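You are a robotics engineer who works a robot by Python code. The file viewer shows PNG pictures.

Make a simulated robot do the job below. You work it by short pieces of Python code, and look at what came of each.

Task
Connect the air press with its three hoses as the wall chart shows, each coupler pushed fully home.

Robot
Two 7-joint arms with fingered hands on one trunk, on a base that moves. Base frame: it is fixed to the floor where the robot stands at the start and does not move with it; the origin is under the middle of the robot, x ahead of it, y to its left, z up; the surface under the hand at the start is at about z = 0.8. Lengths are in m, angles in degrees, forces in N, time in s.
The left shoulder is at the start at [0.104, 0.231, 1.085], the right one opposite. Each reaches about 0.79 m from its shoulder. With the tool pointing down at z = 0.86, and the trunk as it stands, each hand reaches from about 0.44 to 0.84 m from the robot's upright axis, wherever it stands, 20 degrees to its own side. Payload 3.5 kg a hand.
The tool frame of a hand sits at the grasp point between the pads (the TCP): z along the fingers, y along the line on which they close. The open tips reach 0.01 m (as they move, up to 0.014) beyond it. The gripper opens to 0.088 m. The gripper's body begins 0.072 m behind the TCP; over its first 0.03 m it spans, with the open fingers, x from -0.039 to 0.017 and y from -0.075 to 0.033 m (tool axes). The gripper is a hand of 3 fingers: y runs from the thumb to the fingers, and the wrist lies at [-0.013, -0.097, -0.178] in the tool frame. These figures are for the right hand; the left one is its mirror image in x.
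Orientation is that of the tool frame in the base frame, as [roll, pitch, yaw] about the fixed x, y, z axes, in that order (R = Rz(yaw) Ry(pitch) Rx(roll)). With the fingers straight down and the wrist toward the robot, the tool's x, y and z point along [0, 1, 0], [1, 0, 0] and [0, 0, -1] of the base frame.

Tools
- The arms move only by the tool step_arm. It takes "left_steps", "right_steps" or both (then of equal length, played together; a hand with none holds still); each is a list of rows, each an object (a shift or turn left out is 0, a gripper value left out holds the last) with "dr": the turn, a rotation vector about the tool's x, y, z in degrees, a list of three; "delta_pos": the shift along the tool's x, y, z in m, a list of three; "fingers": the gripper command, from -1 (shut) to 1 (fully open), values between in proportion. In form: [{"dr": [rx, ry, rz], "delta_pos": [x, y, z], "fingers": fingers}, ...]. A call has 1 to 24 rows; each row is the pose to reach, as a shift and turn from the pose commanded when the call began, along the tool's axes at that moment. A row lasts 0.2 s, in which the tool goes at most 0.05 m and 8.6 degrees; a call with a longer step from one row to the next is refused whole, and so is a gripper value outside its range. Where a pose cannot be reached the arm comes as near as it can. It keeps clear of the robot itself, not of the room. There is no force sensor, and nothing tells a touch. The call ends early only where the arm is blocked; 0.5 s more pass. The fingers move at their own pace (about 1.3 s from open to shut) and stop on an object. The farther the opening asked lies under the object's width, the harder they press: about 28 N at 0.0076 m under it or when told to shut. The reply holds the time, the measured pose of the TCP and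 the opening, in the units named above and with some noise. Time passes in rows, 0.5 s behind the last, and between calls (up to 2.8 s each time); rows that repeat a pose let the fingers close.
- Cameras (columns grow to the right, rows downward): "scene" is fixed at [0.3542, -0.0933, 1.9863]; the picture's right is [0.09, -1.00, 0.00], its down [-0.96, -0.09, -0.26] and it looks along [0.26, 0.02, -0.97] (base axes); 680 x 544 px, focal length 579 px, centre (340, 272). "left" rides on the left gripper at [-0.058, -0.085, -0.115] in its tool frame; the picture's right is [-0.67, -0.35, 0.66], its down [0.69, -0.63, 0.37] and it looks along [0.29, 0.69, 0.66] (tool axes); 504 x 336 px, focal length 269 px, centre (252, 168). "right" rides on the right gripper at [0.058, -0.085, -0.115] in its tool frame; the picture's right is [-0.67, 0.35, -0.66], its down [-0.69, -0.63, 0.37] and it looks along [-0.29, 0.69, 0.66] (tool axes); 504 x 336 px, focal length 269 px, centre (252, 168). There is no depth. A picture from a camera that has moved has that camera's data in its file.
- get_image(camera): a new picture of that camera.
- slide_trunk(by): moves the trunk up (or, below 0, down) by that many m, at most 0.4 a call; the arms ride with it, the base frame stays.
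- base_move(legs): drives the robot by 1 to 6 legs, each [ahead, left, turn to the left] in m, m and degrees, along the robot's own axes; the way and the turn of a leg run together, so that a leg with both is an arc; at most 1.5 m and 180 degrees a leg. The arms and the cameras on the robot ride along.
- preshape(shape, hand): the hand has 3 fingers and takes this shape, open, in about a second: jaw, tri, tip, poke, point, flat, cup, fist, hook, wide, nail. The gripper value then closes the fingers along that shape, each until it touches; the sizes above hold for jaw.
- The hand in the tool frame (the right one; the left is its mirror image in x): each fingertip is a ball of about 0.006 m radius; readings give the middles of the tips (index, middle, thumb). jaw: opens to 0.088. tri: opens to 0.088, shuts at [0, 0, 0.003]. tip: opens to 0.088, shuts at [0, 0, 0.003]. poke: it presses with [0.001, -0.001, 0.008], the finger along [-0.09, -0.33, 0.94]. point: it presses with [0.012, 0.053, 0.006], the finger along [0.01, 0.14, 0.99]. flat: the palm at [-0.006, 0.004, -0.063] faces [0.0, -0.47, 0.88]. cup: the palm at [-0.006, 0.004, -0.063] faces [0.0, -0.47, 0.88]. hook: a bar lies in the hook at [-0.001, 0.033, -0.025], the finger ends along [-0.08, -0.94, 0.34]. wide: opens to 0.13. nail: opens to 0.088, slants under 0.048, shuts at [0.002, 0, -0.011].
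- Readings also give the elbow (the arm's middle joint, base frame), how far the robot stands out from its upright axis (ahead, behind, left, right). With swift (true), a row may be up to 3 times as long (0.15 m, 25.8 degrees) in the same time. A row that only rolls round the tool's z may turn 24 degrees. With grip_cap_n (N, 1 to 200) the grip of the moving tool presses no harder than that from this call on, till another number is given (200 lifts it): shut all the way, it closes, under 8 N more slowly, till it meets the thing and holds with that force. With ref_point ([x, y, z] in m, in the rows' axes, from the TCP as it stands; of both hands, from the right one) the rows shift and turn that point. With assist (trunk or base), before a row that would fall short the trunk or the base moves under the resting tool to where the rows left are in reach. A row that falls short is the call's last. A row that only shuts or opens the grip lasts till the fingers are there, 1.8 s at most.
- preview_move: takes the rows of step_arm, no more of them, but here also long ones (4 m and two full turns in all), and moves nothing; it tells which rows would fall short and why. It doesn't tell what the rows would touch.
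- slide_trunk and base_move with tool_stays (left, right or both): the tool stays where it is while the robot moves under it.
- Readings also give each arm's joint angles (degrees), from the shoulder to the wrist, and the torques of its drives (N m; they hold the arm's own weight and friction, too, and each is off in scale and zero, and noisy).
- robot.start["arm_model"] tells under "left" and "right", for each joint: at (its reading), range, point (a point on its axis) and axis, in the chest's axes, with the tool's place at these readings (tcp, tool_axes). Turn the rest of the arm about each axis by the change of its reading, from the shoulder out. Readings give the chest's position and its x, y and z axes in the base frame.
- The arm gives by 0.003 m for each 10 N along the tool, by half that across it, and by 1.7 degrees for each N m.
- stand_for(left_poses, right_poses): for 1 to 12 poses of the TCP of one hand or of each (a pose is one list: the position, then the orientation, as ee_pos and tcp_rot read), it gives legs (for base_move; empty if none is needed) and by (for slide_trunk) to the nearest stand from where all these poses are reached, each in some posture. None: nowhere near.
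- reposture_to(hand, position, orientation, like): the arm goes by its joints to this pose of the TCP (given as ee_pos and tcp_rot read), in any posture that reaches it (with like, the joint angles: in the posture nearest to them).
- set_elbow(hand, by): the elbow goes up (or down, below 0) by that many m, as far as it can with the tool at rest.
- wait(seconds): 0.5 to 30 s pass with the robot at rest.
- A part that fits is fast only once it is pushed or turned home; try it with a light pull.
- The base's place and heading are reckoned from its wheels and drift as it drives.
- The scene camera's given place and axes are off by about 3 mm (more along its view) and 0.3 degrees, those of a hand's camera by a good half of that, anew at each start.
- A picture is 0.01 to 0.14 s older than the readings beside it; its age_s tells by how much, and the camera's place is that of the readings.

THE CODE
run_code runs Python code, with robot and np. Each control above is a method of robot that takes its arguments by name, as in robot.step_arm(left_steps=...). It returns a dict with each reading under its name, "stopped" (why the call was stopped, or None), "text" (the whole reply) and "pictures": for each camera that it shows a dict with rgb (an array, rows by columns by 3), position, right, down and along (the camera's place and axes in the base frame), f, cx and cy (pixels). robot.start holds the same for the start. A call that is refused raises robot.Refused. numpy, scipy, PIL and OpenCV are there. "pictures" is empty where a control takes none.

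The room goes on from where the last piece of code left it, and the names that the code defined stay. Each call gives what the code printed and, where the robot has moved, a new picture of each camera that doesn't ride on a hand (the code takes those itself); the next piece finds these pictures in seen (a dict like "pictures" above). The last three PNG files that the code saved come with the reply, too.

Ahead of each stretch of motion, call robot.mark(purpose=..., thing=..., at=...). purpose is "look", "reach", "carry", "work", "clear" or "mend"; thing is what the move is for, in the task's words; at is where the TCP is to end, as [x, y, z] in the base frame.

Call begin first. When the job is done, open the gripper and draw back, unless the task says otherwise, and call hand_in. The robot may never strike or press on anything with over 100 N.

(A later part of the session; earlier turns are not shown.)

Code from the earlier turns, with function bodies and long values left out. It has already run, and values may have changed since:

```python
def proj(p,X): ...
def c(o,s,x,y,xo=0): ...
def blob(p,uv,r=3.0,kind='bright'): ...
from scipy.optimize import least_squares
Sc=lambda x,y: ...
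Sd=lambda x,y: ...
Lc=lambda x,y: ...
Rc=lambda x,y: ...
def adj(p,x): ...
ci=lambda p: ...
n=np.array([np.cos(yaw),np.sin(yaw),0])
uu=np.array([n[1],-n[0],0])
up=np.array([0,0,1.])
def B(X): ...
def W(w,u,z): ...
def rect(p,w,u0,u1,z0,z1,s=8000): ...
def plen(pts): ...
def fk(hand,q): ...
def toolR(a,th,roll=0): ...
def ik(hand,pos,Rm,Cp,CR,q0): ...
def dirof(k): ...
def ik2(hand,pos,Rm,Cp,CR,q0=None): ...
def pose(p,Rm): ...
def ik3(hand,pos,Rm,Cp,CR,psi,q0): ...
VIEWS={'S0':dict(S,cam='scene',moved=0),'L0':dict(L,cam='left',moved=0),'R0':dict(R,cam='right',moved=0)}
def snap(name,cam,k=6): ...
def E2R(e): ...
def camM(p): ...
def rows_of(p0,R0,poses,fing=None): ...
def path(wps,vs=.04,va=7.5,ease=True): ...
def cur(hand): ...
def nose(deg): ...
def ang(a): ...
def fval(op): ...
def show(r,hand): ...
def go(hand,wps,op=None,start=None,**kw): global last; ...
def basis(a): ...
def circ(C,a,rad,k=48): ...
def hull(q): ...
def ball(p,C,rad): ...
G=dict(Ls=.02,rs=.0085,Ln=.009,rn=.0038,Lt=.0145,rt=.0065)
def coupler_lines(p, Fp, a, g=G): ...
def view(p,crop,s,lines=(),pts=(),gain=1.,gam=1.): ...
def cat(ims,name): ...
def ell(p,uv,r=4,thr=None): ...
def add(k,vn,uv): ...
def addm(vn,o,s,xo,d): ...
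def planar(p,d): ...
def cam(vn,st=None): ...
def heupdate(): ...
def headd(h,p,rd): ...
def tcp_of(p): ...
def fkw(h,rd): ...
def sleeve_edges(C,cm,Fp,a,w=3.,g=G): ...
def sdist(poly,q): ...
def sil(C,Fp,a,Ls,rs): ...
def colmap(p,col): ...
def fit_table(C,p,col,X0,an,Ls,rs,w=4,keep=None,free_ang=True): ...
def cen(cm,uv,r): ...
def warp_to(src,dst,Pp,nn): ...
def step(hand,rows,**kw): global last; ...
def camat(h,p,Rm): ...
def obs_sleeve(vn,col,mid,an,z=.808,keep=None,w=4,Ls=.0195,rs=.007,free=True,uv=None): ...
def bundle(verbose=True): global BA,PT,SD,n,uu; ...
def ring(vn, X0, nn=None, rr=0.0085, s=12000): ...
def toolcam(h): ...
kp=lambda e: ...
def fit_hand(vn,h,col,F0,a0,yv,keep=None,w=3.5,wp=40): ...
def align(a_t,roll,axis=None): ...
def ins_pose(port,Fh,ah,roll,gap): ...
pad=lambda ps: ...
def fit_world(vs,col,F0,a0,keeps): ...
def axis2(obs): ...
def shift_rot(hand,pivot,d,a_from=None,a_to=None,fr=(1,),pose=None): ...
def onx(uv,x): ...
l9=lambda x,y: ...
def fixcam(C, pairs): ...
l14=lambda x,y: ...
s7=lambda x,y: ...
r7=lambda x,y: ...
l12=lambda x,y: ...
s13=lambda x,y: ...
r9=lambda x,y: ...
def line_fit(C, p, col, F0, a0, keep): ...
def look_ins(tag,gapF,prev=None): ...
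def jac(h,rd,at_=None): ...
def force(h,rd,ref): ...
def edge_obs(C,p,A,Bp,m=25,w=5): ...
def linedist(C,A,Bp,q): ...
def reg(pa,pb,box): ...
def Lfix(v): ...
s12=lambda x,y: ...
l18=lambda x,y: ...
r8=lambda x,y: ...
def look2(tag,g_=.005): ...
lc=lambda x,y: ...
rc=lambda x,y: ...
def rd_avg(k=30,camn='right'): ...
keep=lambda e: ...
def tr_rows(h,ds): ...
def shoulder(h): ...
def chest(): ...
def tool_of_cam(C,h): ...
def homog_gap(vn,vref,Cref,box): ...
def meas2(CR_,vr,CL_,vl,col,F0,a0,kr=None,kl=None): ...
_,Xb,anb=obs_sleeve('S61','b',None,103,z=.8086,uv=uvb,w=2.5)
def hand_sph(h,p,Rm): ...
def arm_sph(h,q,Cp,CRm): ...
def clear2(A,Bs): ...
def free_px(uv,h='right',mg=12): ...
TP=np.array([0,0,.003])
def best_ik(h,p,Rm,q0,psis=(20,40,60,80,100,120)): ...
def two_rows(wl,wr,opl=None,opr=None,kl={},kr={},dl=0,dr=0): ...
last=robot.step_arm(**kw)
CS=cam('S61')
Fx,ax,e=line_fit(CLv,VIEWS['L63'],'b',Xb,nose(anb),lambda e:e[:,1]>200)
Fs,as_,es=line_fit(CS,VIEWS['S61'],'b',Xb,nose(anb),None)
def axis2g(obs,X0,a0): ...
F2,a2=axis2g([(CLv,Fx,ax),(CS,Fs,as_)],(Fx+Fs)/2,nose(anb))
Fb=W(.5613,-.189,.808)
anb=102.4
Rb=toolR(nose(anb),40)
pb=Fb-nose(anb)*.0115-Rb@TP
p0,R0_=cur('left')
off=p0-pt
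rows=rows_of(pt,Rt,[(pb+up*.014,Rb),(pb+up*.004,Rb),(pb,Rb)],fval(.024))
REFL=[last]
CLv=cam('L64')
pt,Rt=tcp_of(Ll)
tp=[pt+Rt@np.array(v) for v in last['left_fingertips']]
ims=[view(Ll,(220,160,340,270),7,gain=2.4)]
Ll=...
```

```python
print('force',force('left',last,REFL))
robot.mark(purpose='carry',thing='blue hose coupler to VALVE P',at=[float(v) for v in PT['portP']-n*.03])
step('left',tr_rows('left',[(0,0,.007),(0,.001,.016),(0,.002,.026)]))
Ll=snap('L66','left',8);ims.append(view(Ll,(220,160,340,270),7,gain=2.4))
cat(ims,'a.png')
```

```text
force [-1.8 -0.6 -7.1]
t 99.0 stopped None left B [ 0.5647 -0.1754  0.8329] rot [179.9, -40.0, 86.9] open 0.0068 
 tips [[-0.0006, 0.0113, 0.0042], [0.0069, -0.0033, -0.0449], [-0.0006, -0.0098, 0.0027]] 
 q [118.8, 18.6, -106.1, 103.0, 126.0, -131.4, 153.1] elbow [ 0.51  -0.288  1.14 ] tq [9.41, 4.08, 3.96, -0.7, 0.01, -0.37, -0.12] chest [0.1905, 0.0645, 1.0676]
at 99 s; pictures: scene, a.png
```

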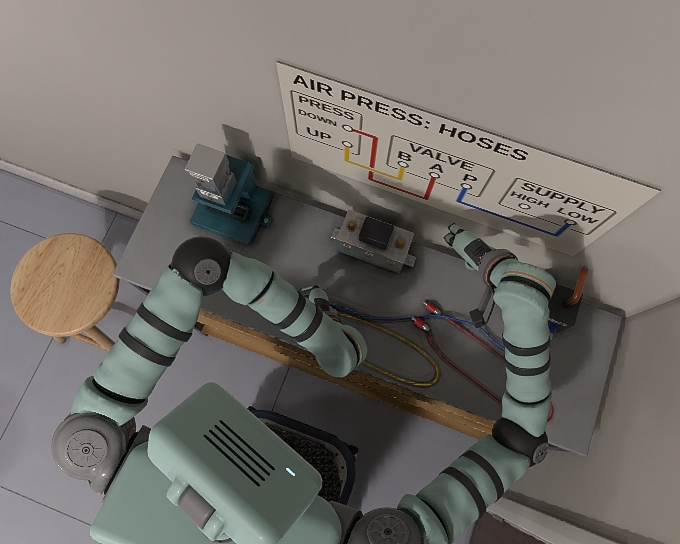

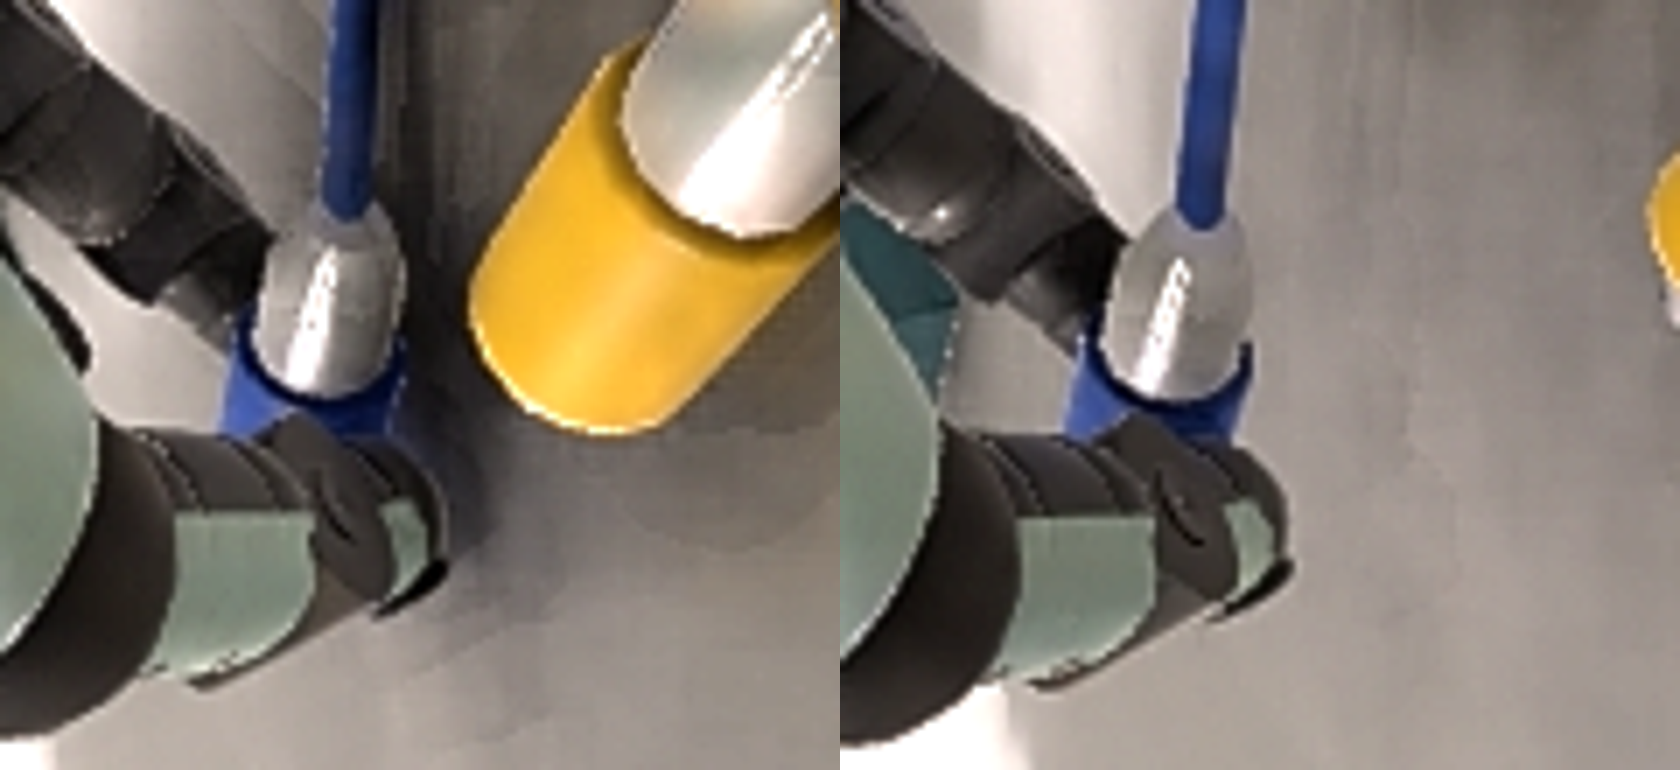

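```python
pP=PT['portP']
aL=np.array([np.cos(np.radians(39)),0,np.sin(np.radians(39))]);FhL=np.array([0,.0007,.003])+aL*.0115
pi_,Ri=ins_pose(pP,FhL,aL,0,.010)
robot.mark(purpose='carry',thing='blue hose coupler to VALVE P',at=[float(v) for v in pi_])
go('left',[(W(.575,-.125,.872),toolR(nose(62),40)),(W(.635,-.04,.865),toolR(nose(14),40)),(pi_,Ri)],va=8.3)
Rr_=snap('R67','right',30);Ll=snap('L67','left',12);Ss_=snap('S67','scene',24)
CLv=cam('L67');CRv=cam('R67');CS=cam('S67');Fi=pP-n*(.01+G['Ln'])
cat([view(Ll,(0,0,504,336),3,coupler_lines(CLv,Fi,n),[proj(CLv,PT[k]) for k in ('portP','portA','portB','valve TFR','valve BFR')],gain=1.6)],'l.png')
cat([view(Rr_,(30,95,130,185),9,coupler_lines(CRv,Fi,n),[proj(CRv,pP)],gain=2),view(Ss_,(365,250,410,300),16,coupler_lines(CS,Fi,n),[proj(CS,pP)],gain=1.8)],'r.png')
```

```text
t 102.4 stopped None left B [ 0.6815 -0.027   0.8423] rot [179.9, -39.1, -15.3] open 0.0072 
 tips [[0.0005, 0.0108, 0.0042], [0.0069, -0.002, -0.0476], [0.0004, -0.0114, 0.0034]] 
 q [94.5, 33.6, -81.5, 98.6, 54.7, -48.9, 15.8] elbow [ 0.517 -0.4    1.042] tq [9.59, 3.74, 5.65, -0.13, -0.03, 0.1, -0.06] chest [0.192, 0.065, 1.0659]
at 102 s; pictures: scene, l.png, r.png
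```

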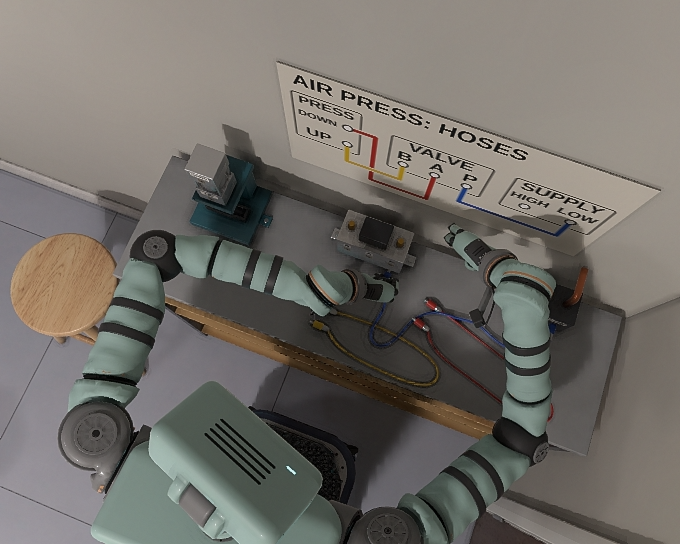

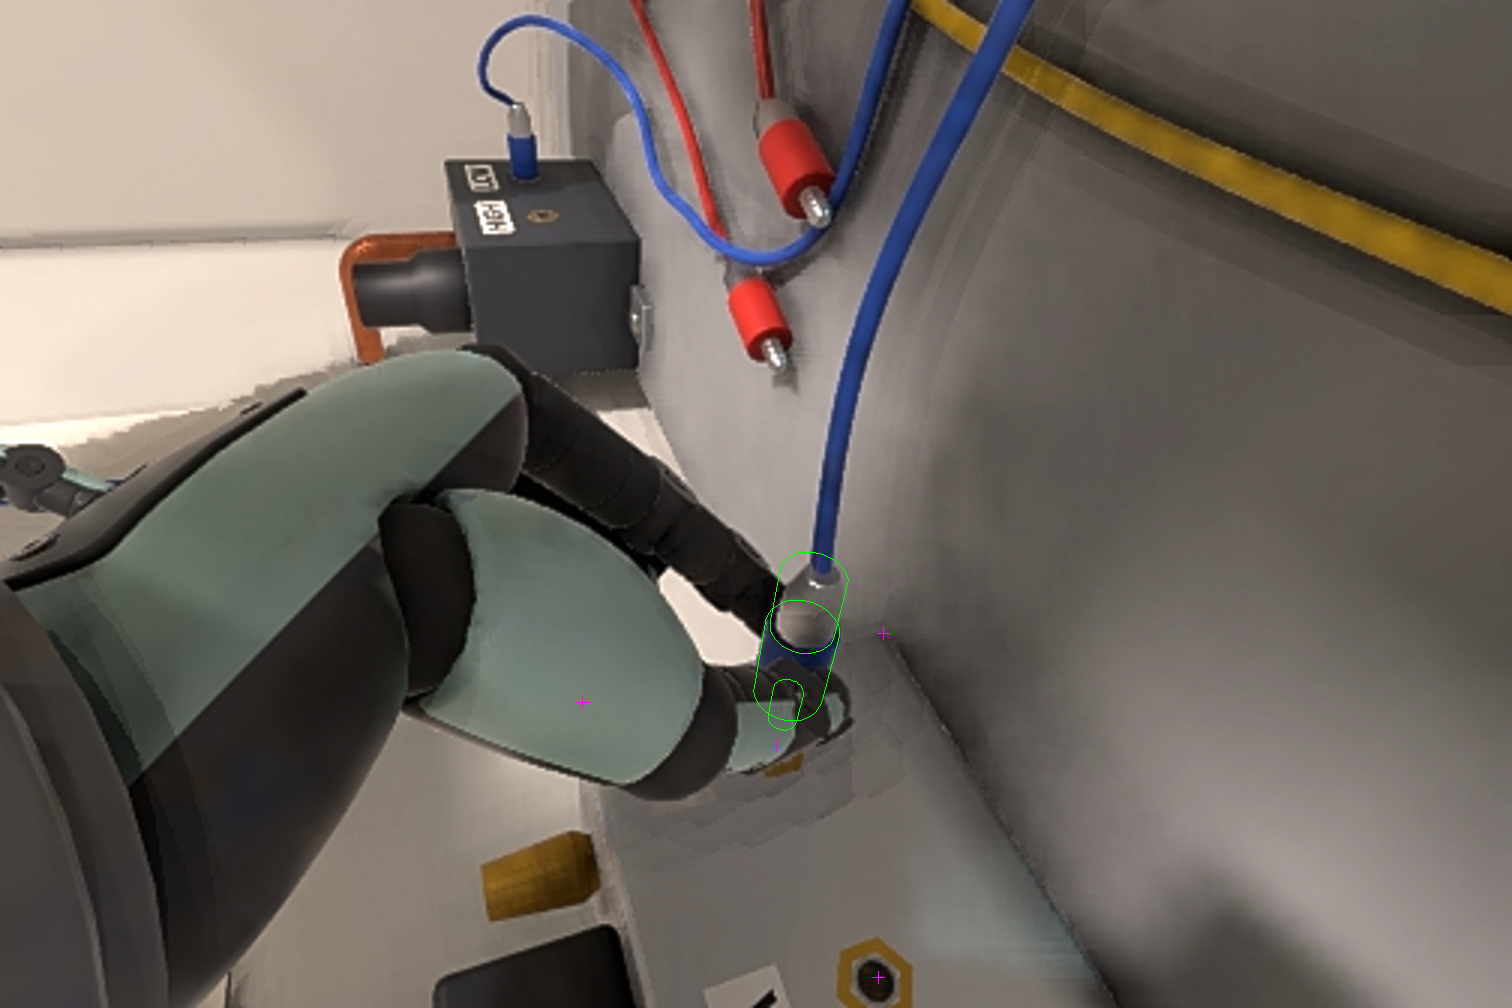

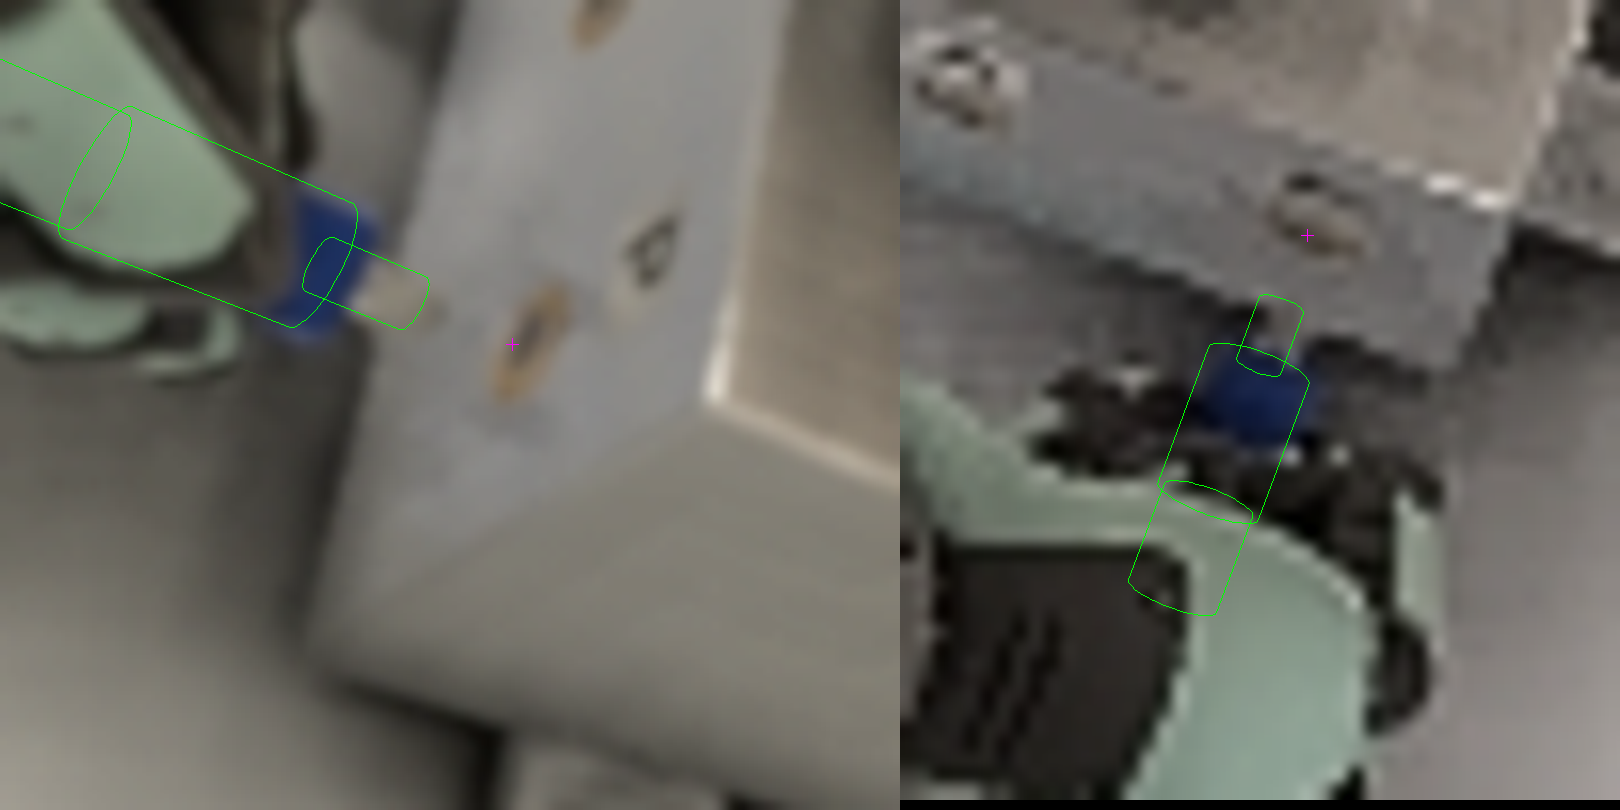

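```python
C63=cam('R63')
ims=[]
for k in ('portP','portA','portB'):
    q=proj(C63,PT[k]).astype(int);print(k,q)
    ims.append(view(VIEWS['R63'],(q[0]-12,q[1]-12,q[0]+12,q[1]+12),22,[proj(C63,np.array([PT[k]+.0078*(uu*np.sin(t_)+up*np.cos(t_)) for t_ in np.radians(np.arange(7)*60+30)]))],[proj(C63,PT[k])],gain=2.2))
cat(ims,'a.png')
cat([view(VIEWS['L67'],(245,178,305,265),10,gain=2.4),view(VIEWS['L67'],(268,300,316,336),18,pts=[proj(CLv,PT['portA'])],gain=2)],'b.png')
cat([view(VIEWS['R67'],(55,108,105,146),26,gain=2.4)],'c.png')
```

```text
portP [ 87 134]
portA [96 95]
portB [104  61]
at 102 s; pictures: a.png, b.png, c.png
```

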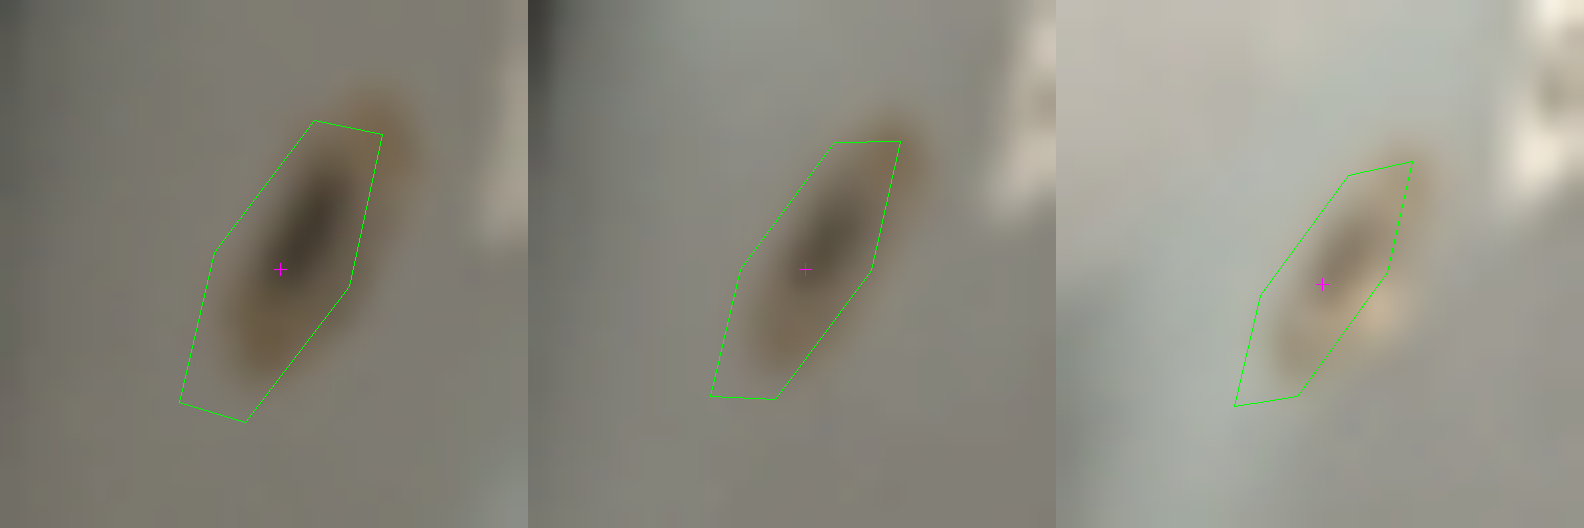

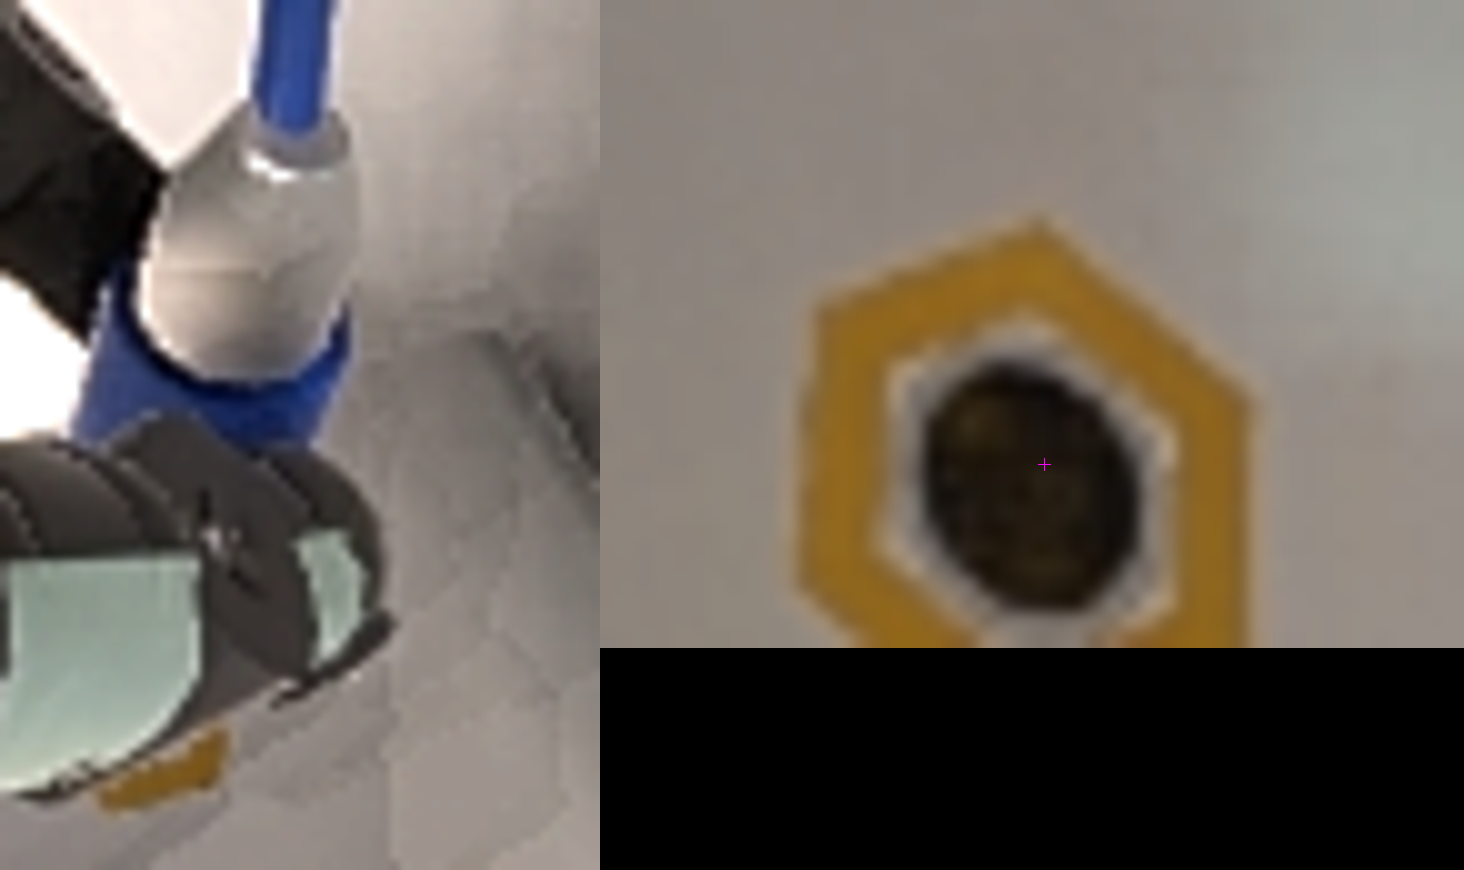

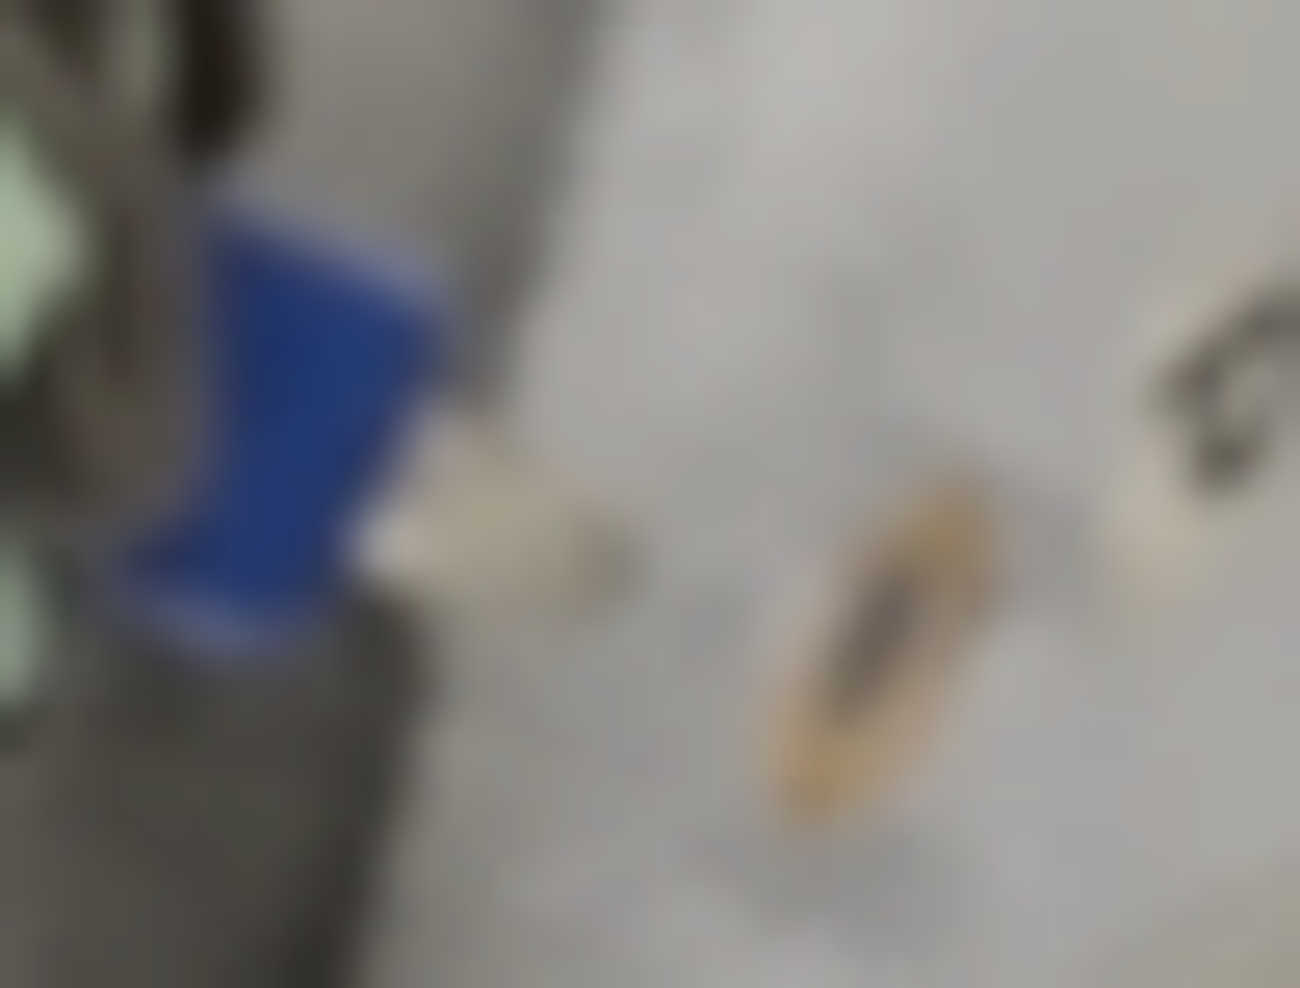

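```python
def hexv(P,r=.0072): return np.array([P+r*(uu*np.cos(t_)+up*np.sin(t_)) for t_ in np.radians(np.arange(7)*60)])
CLf=fixcam(CLv,[(PT['portA'],c((268,300),18,1030,485,600))])
CRf=fixcam(CRv,[(pP,c((55,108),26,872,645))])
oL=(245,178)
tl=c(oL,10,297,135);rl=c(oL,10,233,300)
tipR=c((55,108),26,600,555);frR=c((55,108),26,365,473)
def solve_pose(obs,F0,a0,prior=None):
    # obs: (camera, distance ahead of the sleeve front, pixel, sigma across, sigma along)
    e1=np.cross(up,a0);e1/=np.linalg.norm(e1);e2=np.cross(a0,e1)
    un=lambda x:(F0+(a0*x[0]+e1*x[1]+e2*x[2])/1e3,(a0+e1*x[3]+e2*x[4])/np.linalg.norm(a0+e1*x[3]+e2*x[4]))
    def f(x):
        F_,a=un(x);r=[]
        for C,s,uv,sg,sa in obs:
            d=proj(C,F_+a*s)-uv;t=proj(C,F_+a*(s+.001))-proj(C,F_+a*s);t/=np.linalg.norm(t)
            r+=[d@t/sa,(d[0]*t[1]-d[1]*t[0])/sg]
        if prior is not None:r+=list(prior(F_,a))
        return r
    s=least_squares(f,np.zeros(5),x_scale=[1,1,1,.03,.03]);print('res',np.round(s.fun,1));return un(s.x)
pt,Rt=tool_of_cam(CLf,'left')
def pinch_prior(pt,Rt,yv=0.0): return lambda F_,a:[(a@Rt[:,1])/.04,(((F_-a*.0115-pt)@Rt[:,1])-yv)/.001]
Fc,ac=solve_pose([(CLf,-.0326,tl,.3,1.),(CLf,-.0191,rl,.3,1.),(CRf,.0085,tipR,.5,1),(CRf,0,frR,.25,.6)],Fi,n,pinch_prior(pt,Rt))
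tipc=Fc+ac*G['Ln'];print('axis',B(ac),'tip-port',B(tipc-pP),'pinch in tool',Rt.T@(Fc-ac*.0115-pt),Rt.T@ac)
cat([view(VIEWS['L67'],(245,178,305,265),10,coupler_lines(CLf,Fc,ac)+[proj(CLf,hexv(pP))],gain=2.4),view(VIEWS['R67'],(55,108,105,146),18,coupler_lines(CRf,Fc,ac)+[proj(CRf,hexv(pP))],gain=2.4)],'a.png')
```

```text
cam fix mm [ 0.4 -0.4  0.2] [ 0.02  0.01 -0.01] res [ 0. -0.]
cam fix mm [-0.8  0.4 -0.4] [-0.02 -0.07 -0.02] res [-0.1  0. ]
res [-0.2 -0.1  0.7  0.1  1.   0.1 -0.9 -0.  -0.   1. ]
axis [ 0.9916 -0.003   0.1291] tip-port [-0.0088  0.0019  0.0017] pinch in tool [-0.0004  0.001   0.0044] [ 0.8511 -0.0002  0.525 ]
at 102 s; pictures: a.png
```

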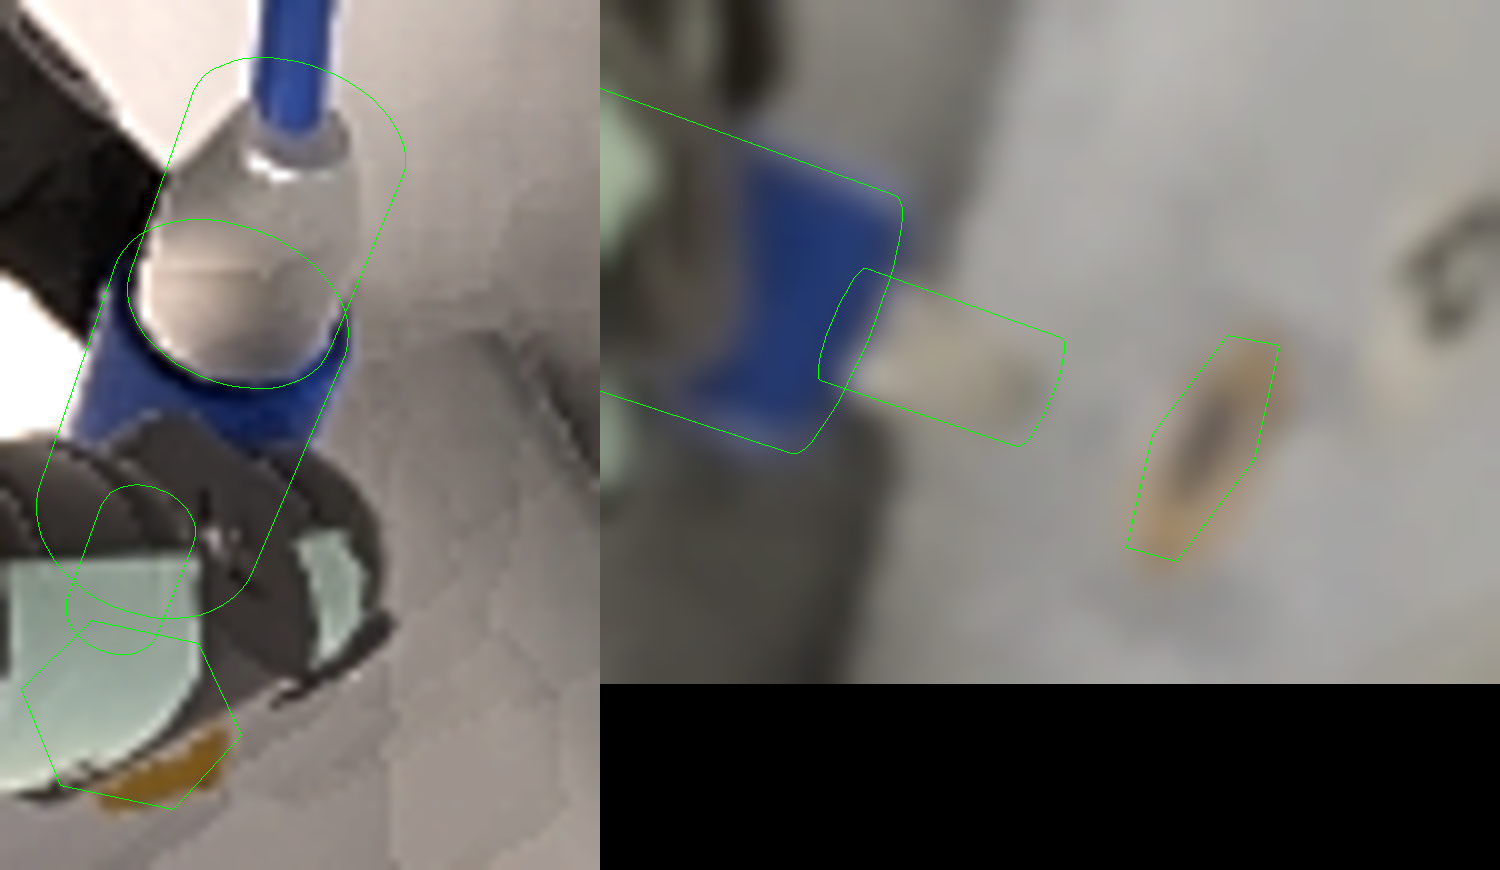

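```python
robot.mark(purpose='work',thing='blue hose coupler into VALVE P',at=[float(v) for v in pP-n*.012])
at_=np.array(n-up*.015);at_/=np.linalg.norm(at_)
step('left',shift_rot('left',tipc,pP-n*.002-up*.0003-tipc,ac,at_,fr=((.6,.4),(1,1)),pose=(pt,Rt)));REFL=[last]
Rr_=snap('R68','right',30);Ll=snap('L68','left',12)
CLv=cam('L68');qa=proj(CLv,PT['portA']).astype(int);print(qa)
tR=reg(VIEWS['R67'],Rr_,(92,85,125,150));print(tR)
def shifted(C,t): C=dict(C);C['cx']=C['cx']+t[0];C['cy']=C['cy']+t[1];return C
CR8=shifted(CRf,tR);Fi=pP-n*(.002+G['Ln'])
cat([view(Ll,(245,178,305,265),10,gain=2.4),view(Ll,(qa[0]-24,qa[1]-24,qa[0]+24,qa[1]+24),18,pts=[proj(CLv,PT['portA'])],gain=2)],'b.png')
cat([view(Rr_,(55,108,105,146),26,coupler_lines(CR8,Fi,n),gain=2.4)],'c.png')
```

```text
t 103.3 stopped None left B [ 0.6903 -0.0277  0.8432] rot [179.7, -30.7, -15.5] open 0.0029 
 tips [[-0.0011, 0.0118, 0.0041], [0.0071, -0.0025, -0.0465], [0.0003, -0.0095, 0.0035]] 
 q [99.8, 33.8, -85.3, 92.3, 72.1, -41.9, 5.5] elbow [ 0.519 -0.392  1.07 ] tq [10.21, 4.12, 5.98, 0.2, 0.14, 0.04, -0.12] chest [0.1921, 0.0649, 1.0662]
[290 320]
[ 0.1411 -0.0942]
at 103 s; pictures: scene, b.png, c.png
```

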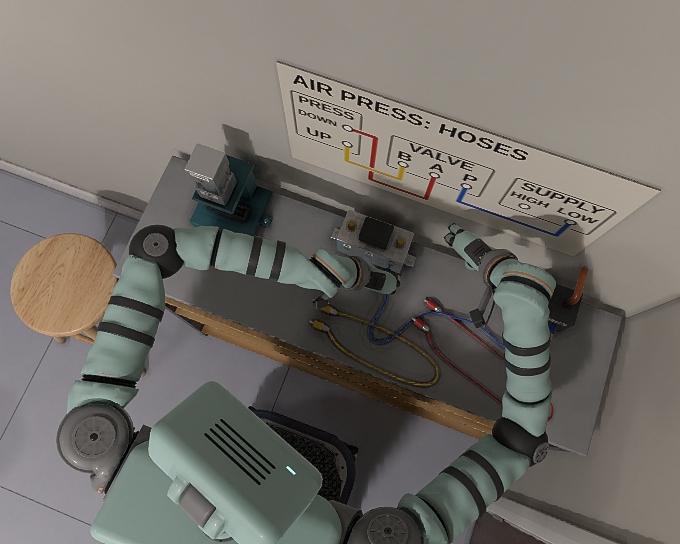

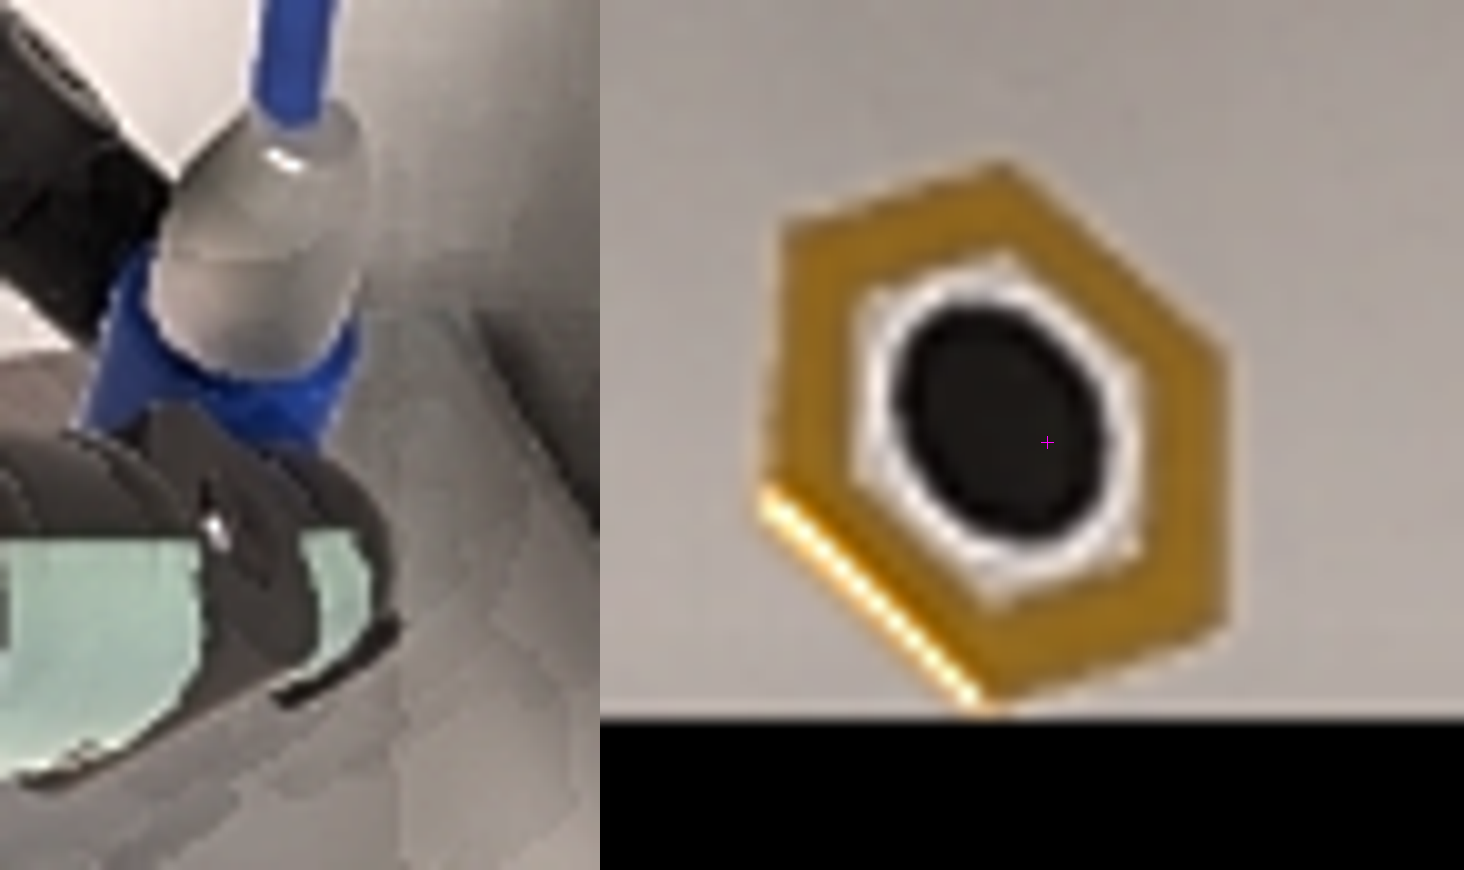

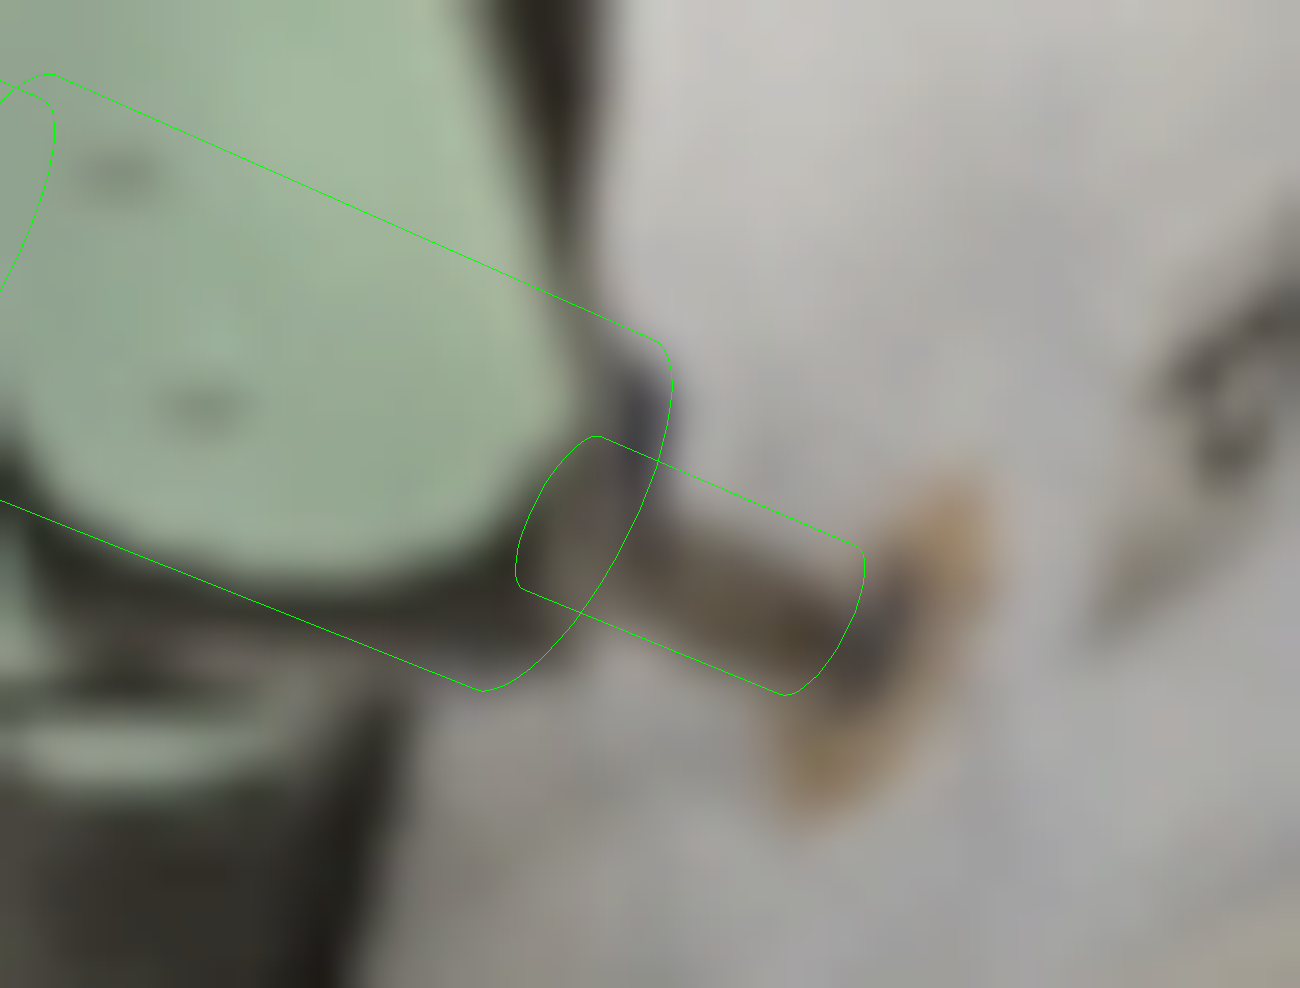

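```python
CLf=fixcam(CLv,[(PT['portA'],c((qa[0]-24,qa[1]-24),18,998,424,600))])
pt,Rt=tool_of_cam(CLf,'left')
Fc,ac=solve_pose([(CLf,-.0326,c(oL,10,302,131),.3,1.),(CLf,-.0191,c(oL,10,242,292),.3,1.),(CR8,.005,c((55,108),26,735,590),.4,3),(CR8,0,c((55,108),26,585,520),.6,1.)],Fi,n,pinch_prior(pt,Rt,.0008))
tipc=Fc+ac*G['Ln'];print('axis',B(ac),'tip-port',B(tipc-pP),'pinch in tool',Rt.T@(Fc-ac*.0115-pt),Rt.T@ac)
cat([view(VIEWS['L68'],(245,178,305,265),10,coupler_lines(CLf,Fc,ac),gain=2.4),view(VIEWS['L68'],(245,178,305,265),10,coupler_lines(CLf,Fi,n),gain=2.4)],'a.png')
```

```text
cam fix mm [ 1.2  0.3 -0.3] [-0.02  0.04 -0.02] res [0.1 0. ]
res [-0.5  0.2  1.4 -0.3 -0.4  0.  -0.8 -0.6 -0.7 -0. ]
axis [ 0.9997 -0.0227  0.0019] tip-port [-0.0016 -0.0005 -0.001 ] pinch in tool [-0.0006  0.0008  0.0045] [ 0.8602 -0.0263  0.5092]
at 103 s; pictures: a.png
```

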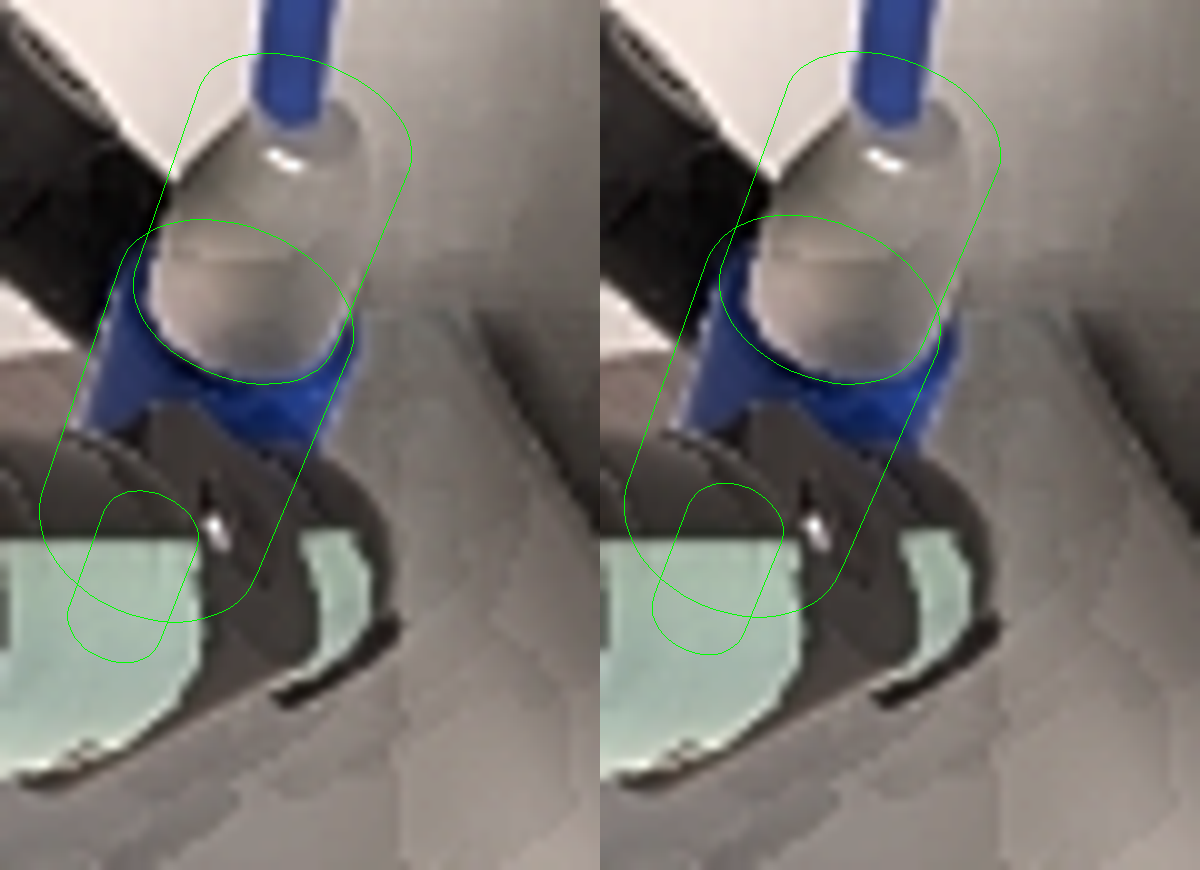

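```python
step('left',tr_rows('left',[(.0005,.0004,.001),(.0035,.0004,.001),(.007,.0004,.001)]),grip_cap_n=8)
print('force',force('left',last,REFL))
def lookL(tag,P,gap,crR=(55,108,105,146)):
    global Rr_,Ll,CLv,CR8
    Rr_=snap('R'+tag,'right',24);Ll=snap('L'+tag,'left',10);CLv=cam('L'+tag)
    tR=reg(VIEWS[RREF[0]],Rr_,RREF[2]);CR8=shifted(RREF[1],tR);print('shift',tR.round(2))
    cat([view(Ll,(245,178,305,265),9,coupler_lines(CLv,P-n*gap,n)[:1],gain=2.4),view(Rr_,crR,20,coupler_lines(CR8,P-n*gap,n),gain=2.4)],'a.png')
RREF=('R67',CRf,(100,85,125,150))
lookL('69',pP,.005)
```

```text
t 104.3 stopped None left B [ 0.6934 -0.0271  0.8453] rot [179.7, -30.7, -15.5] open 0.0057 
 tips [[0.0003, 0.011, 0.0039], [0.0071, -0.0025, -0.0465], [0.0003, -0.0095, 0.0035]] 
 q [100.1, 33.5, -85.4, 90.8, 73.7, -41.2, 3.4] elbow [ 0.521 -0.39   1.07 ] tq [10.52, 4.96, 5.57, -0.92, -0.38, -0.06, -0.29] chest [0.1902, 0.0652, 1.0665]
force [ 4.8  2.  -1.8]
shift [0.74 1.03]
at 104 s; pictures: scene, a.png
```

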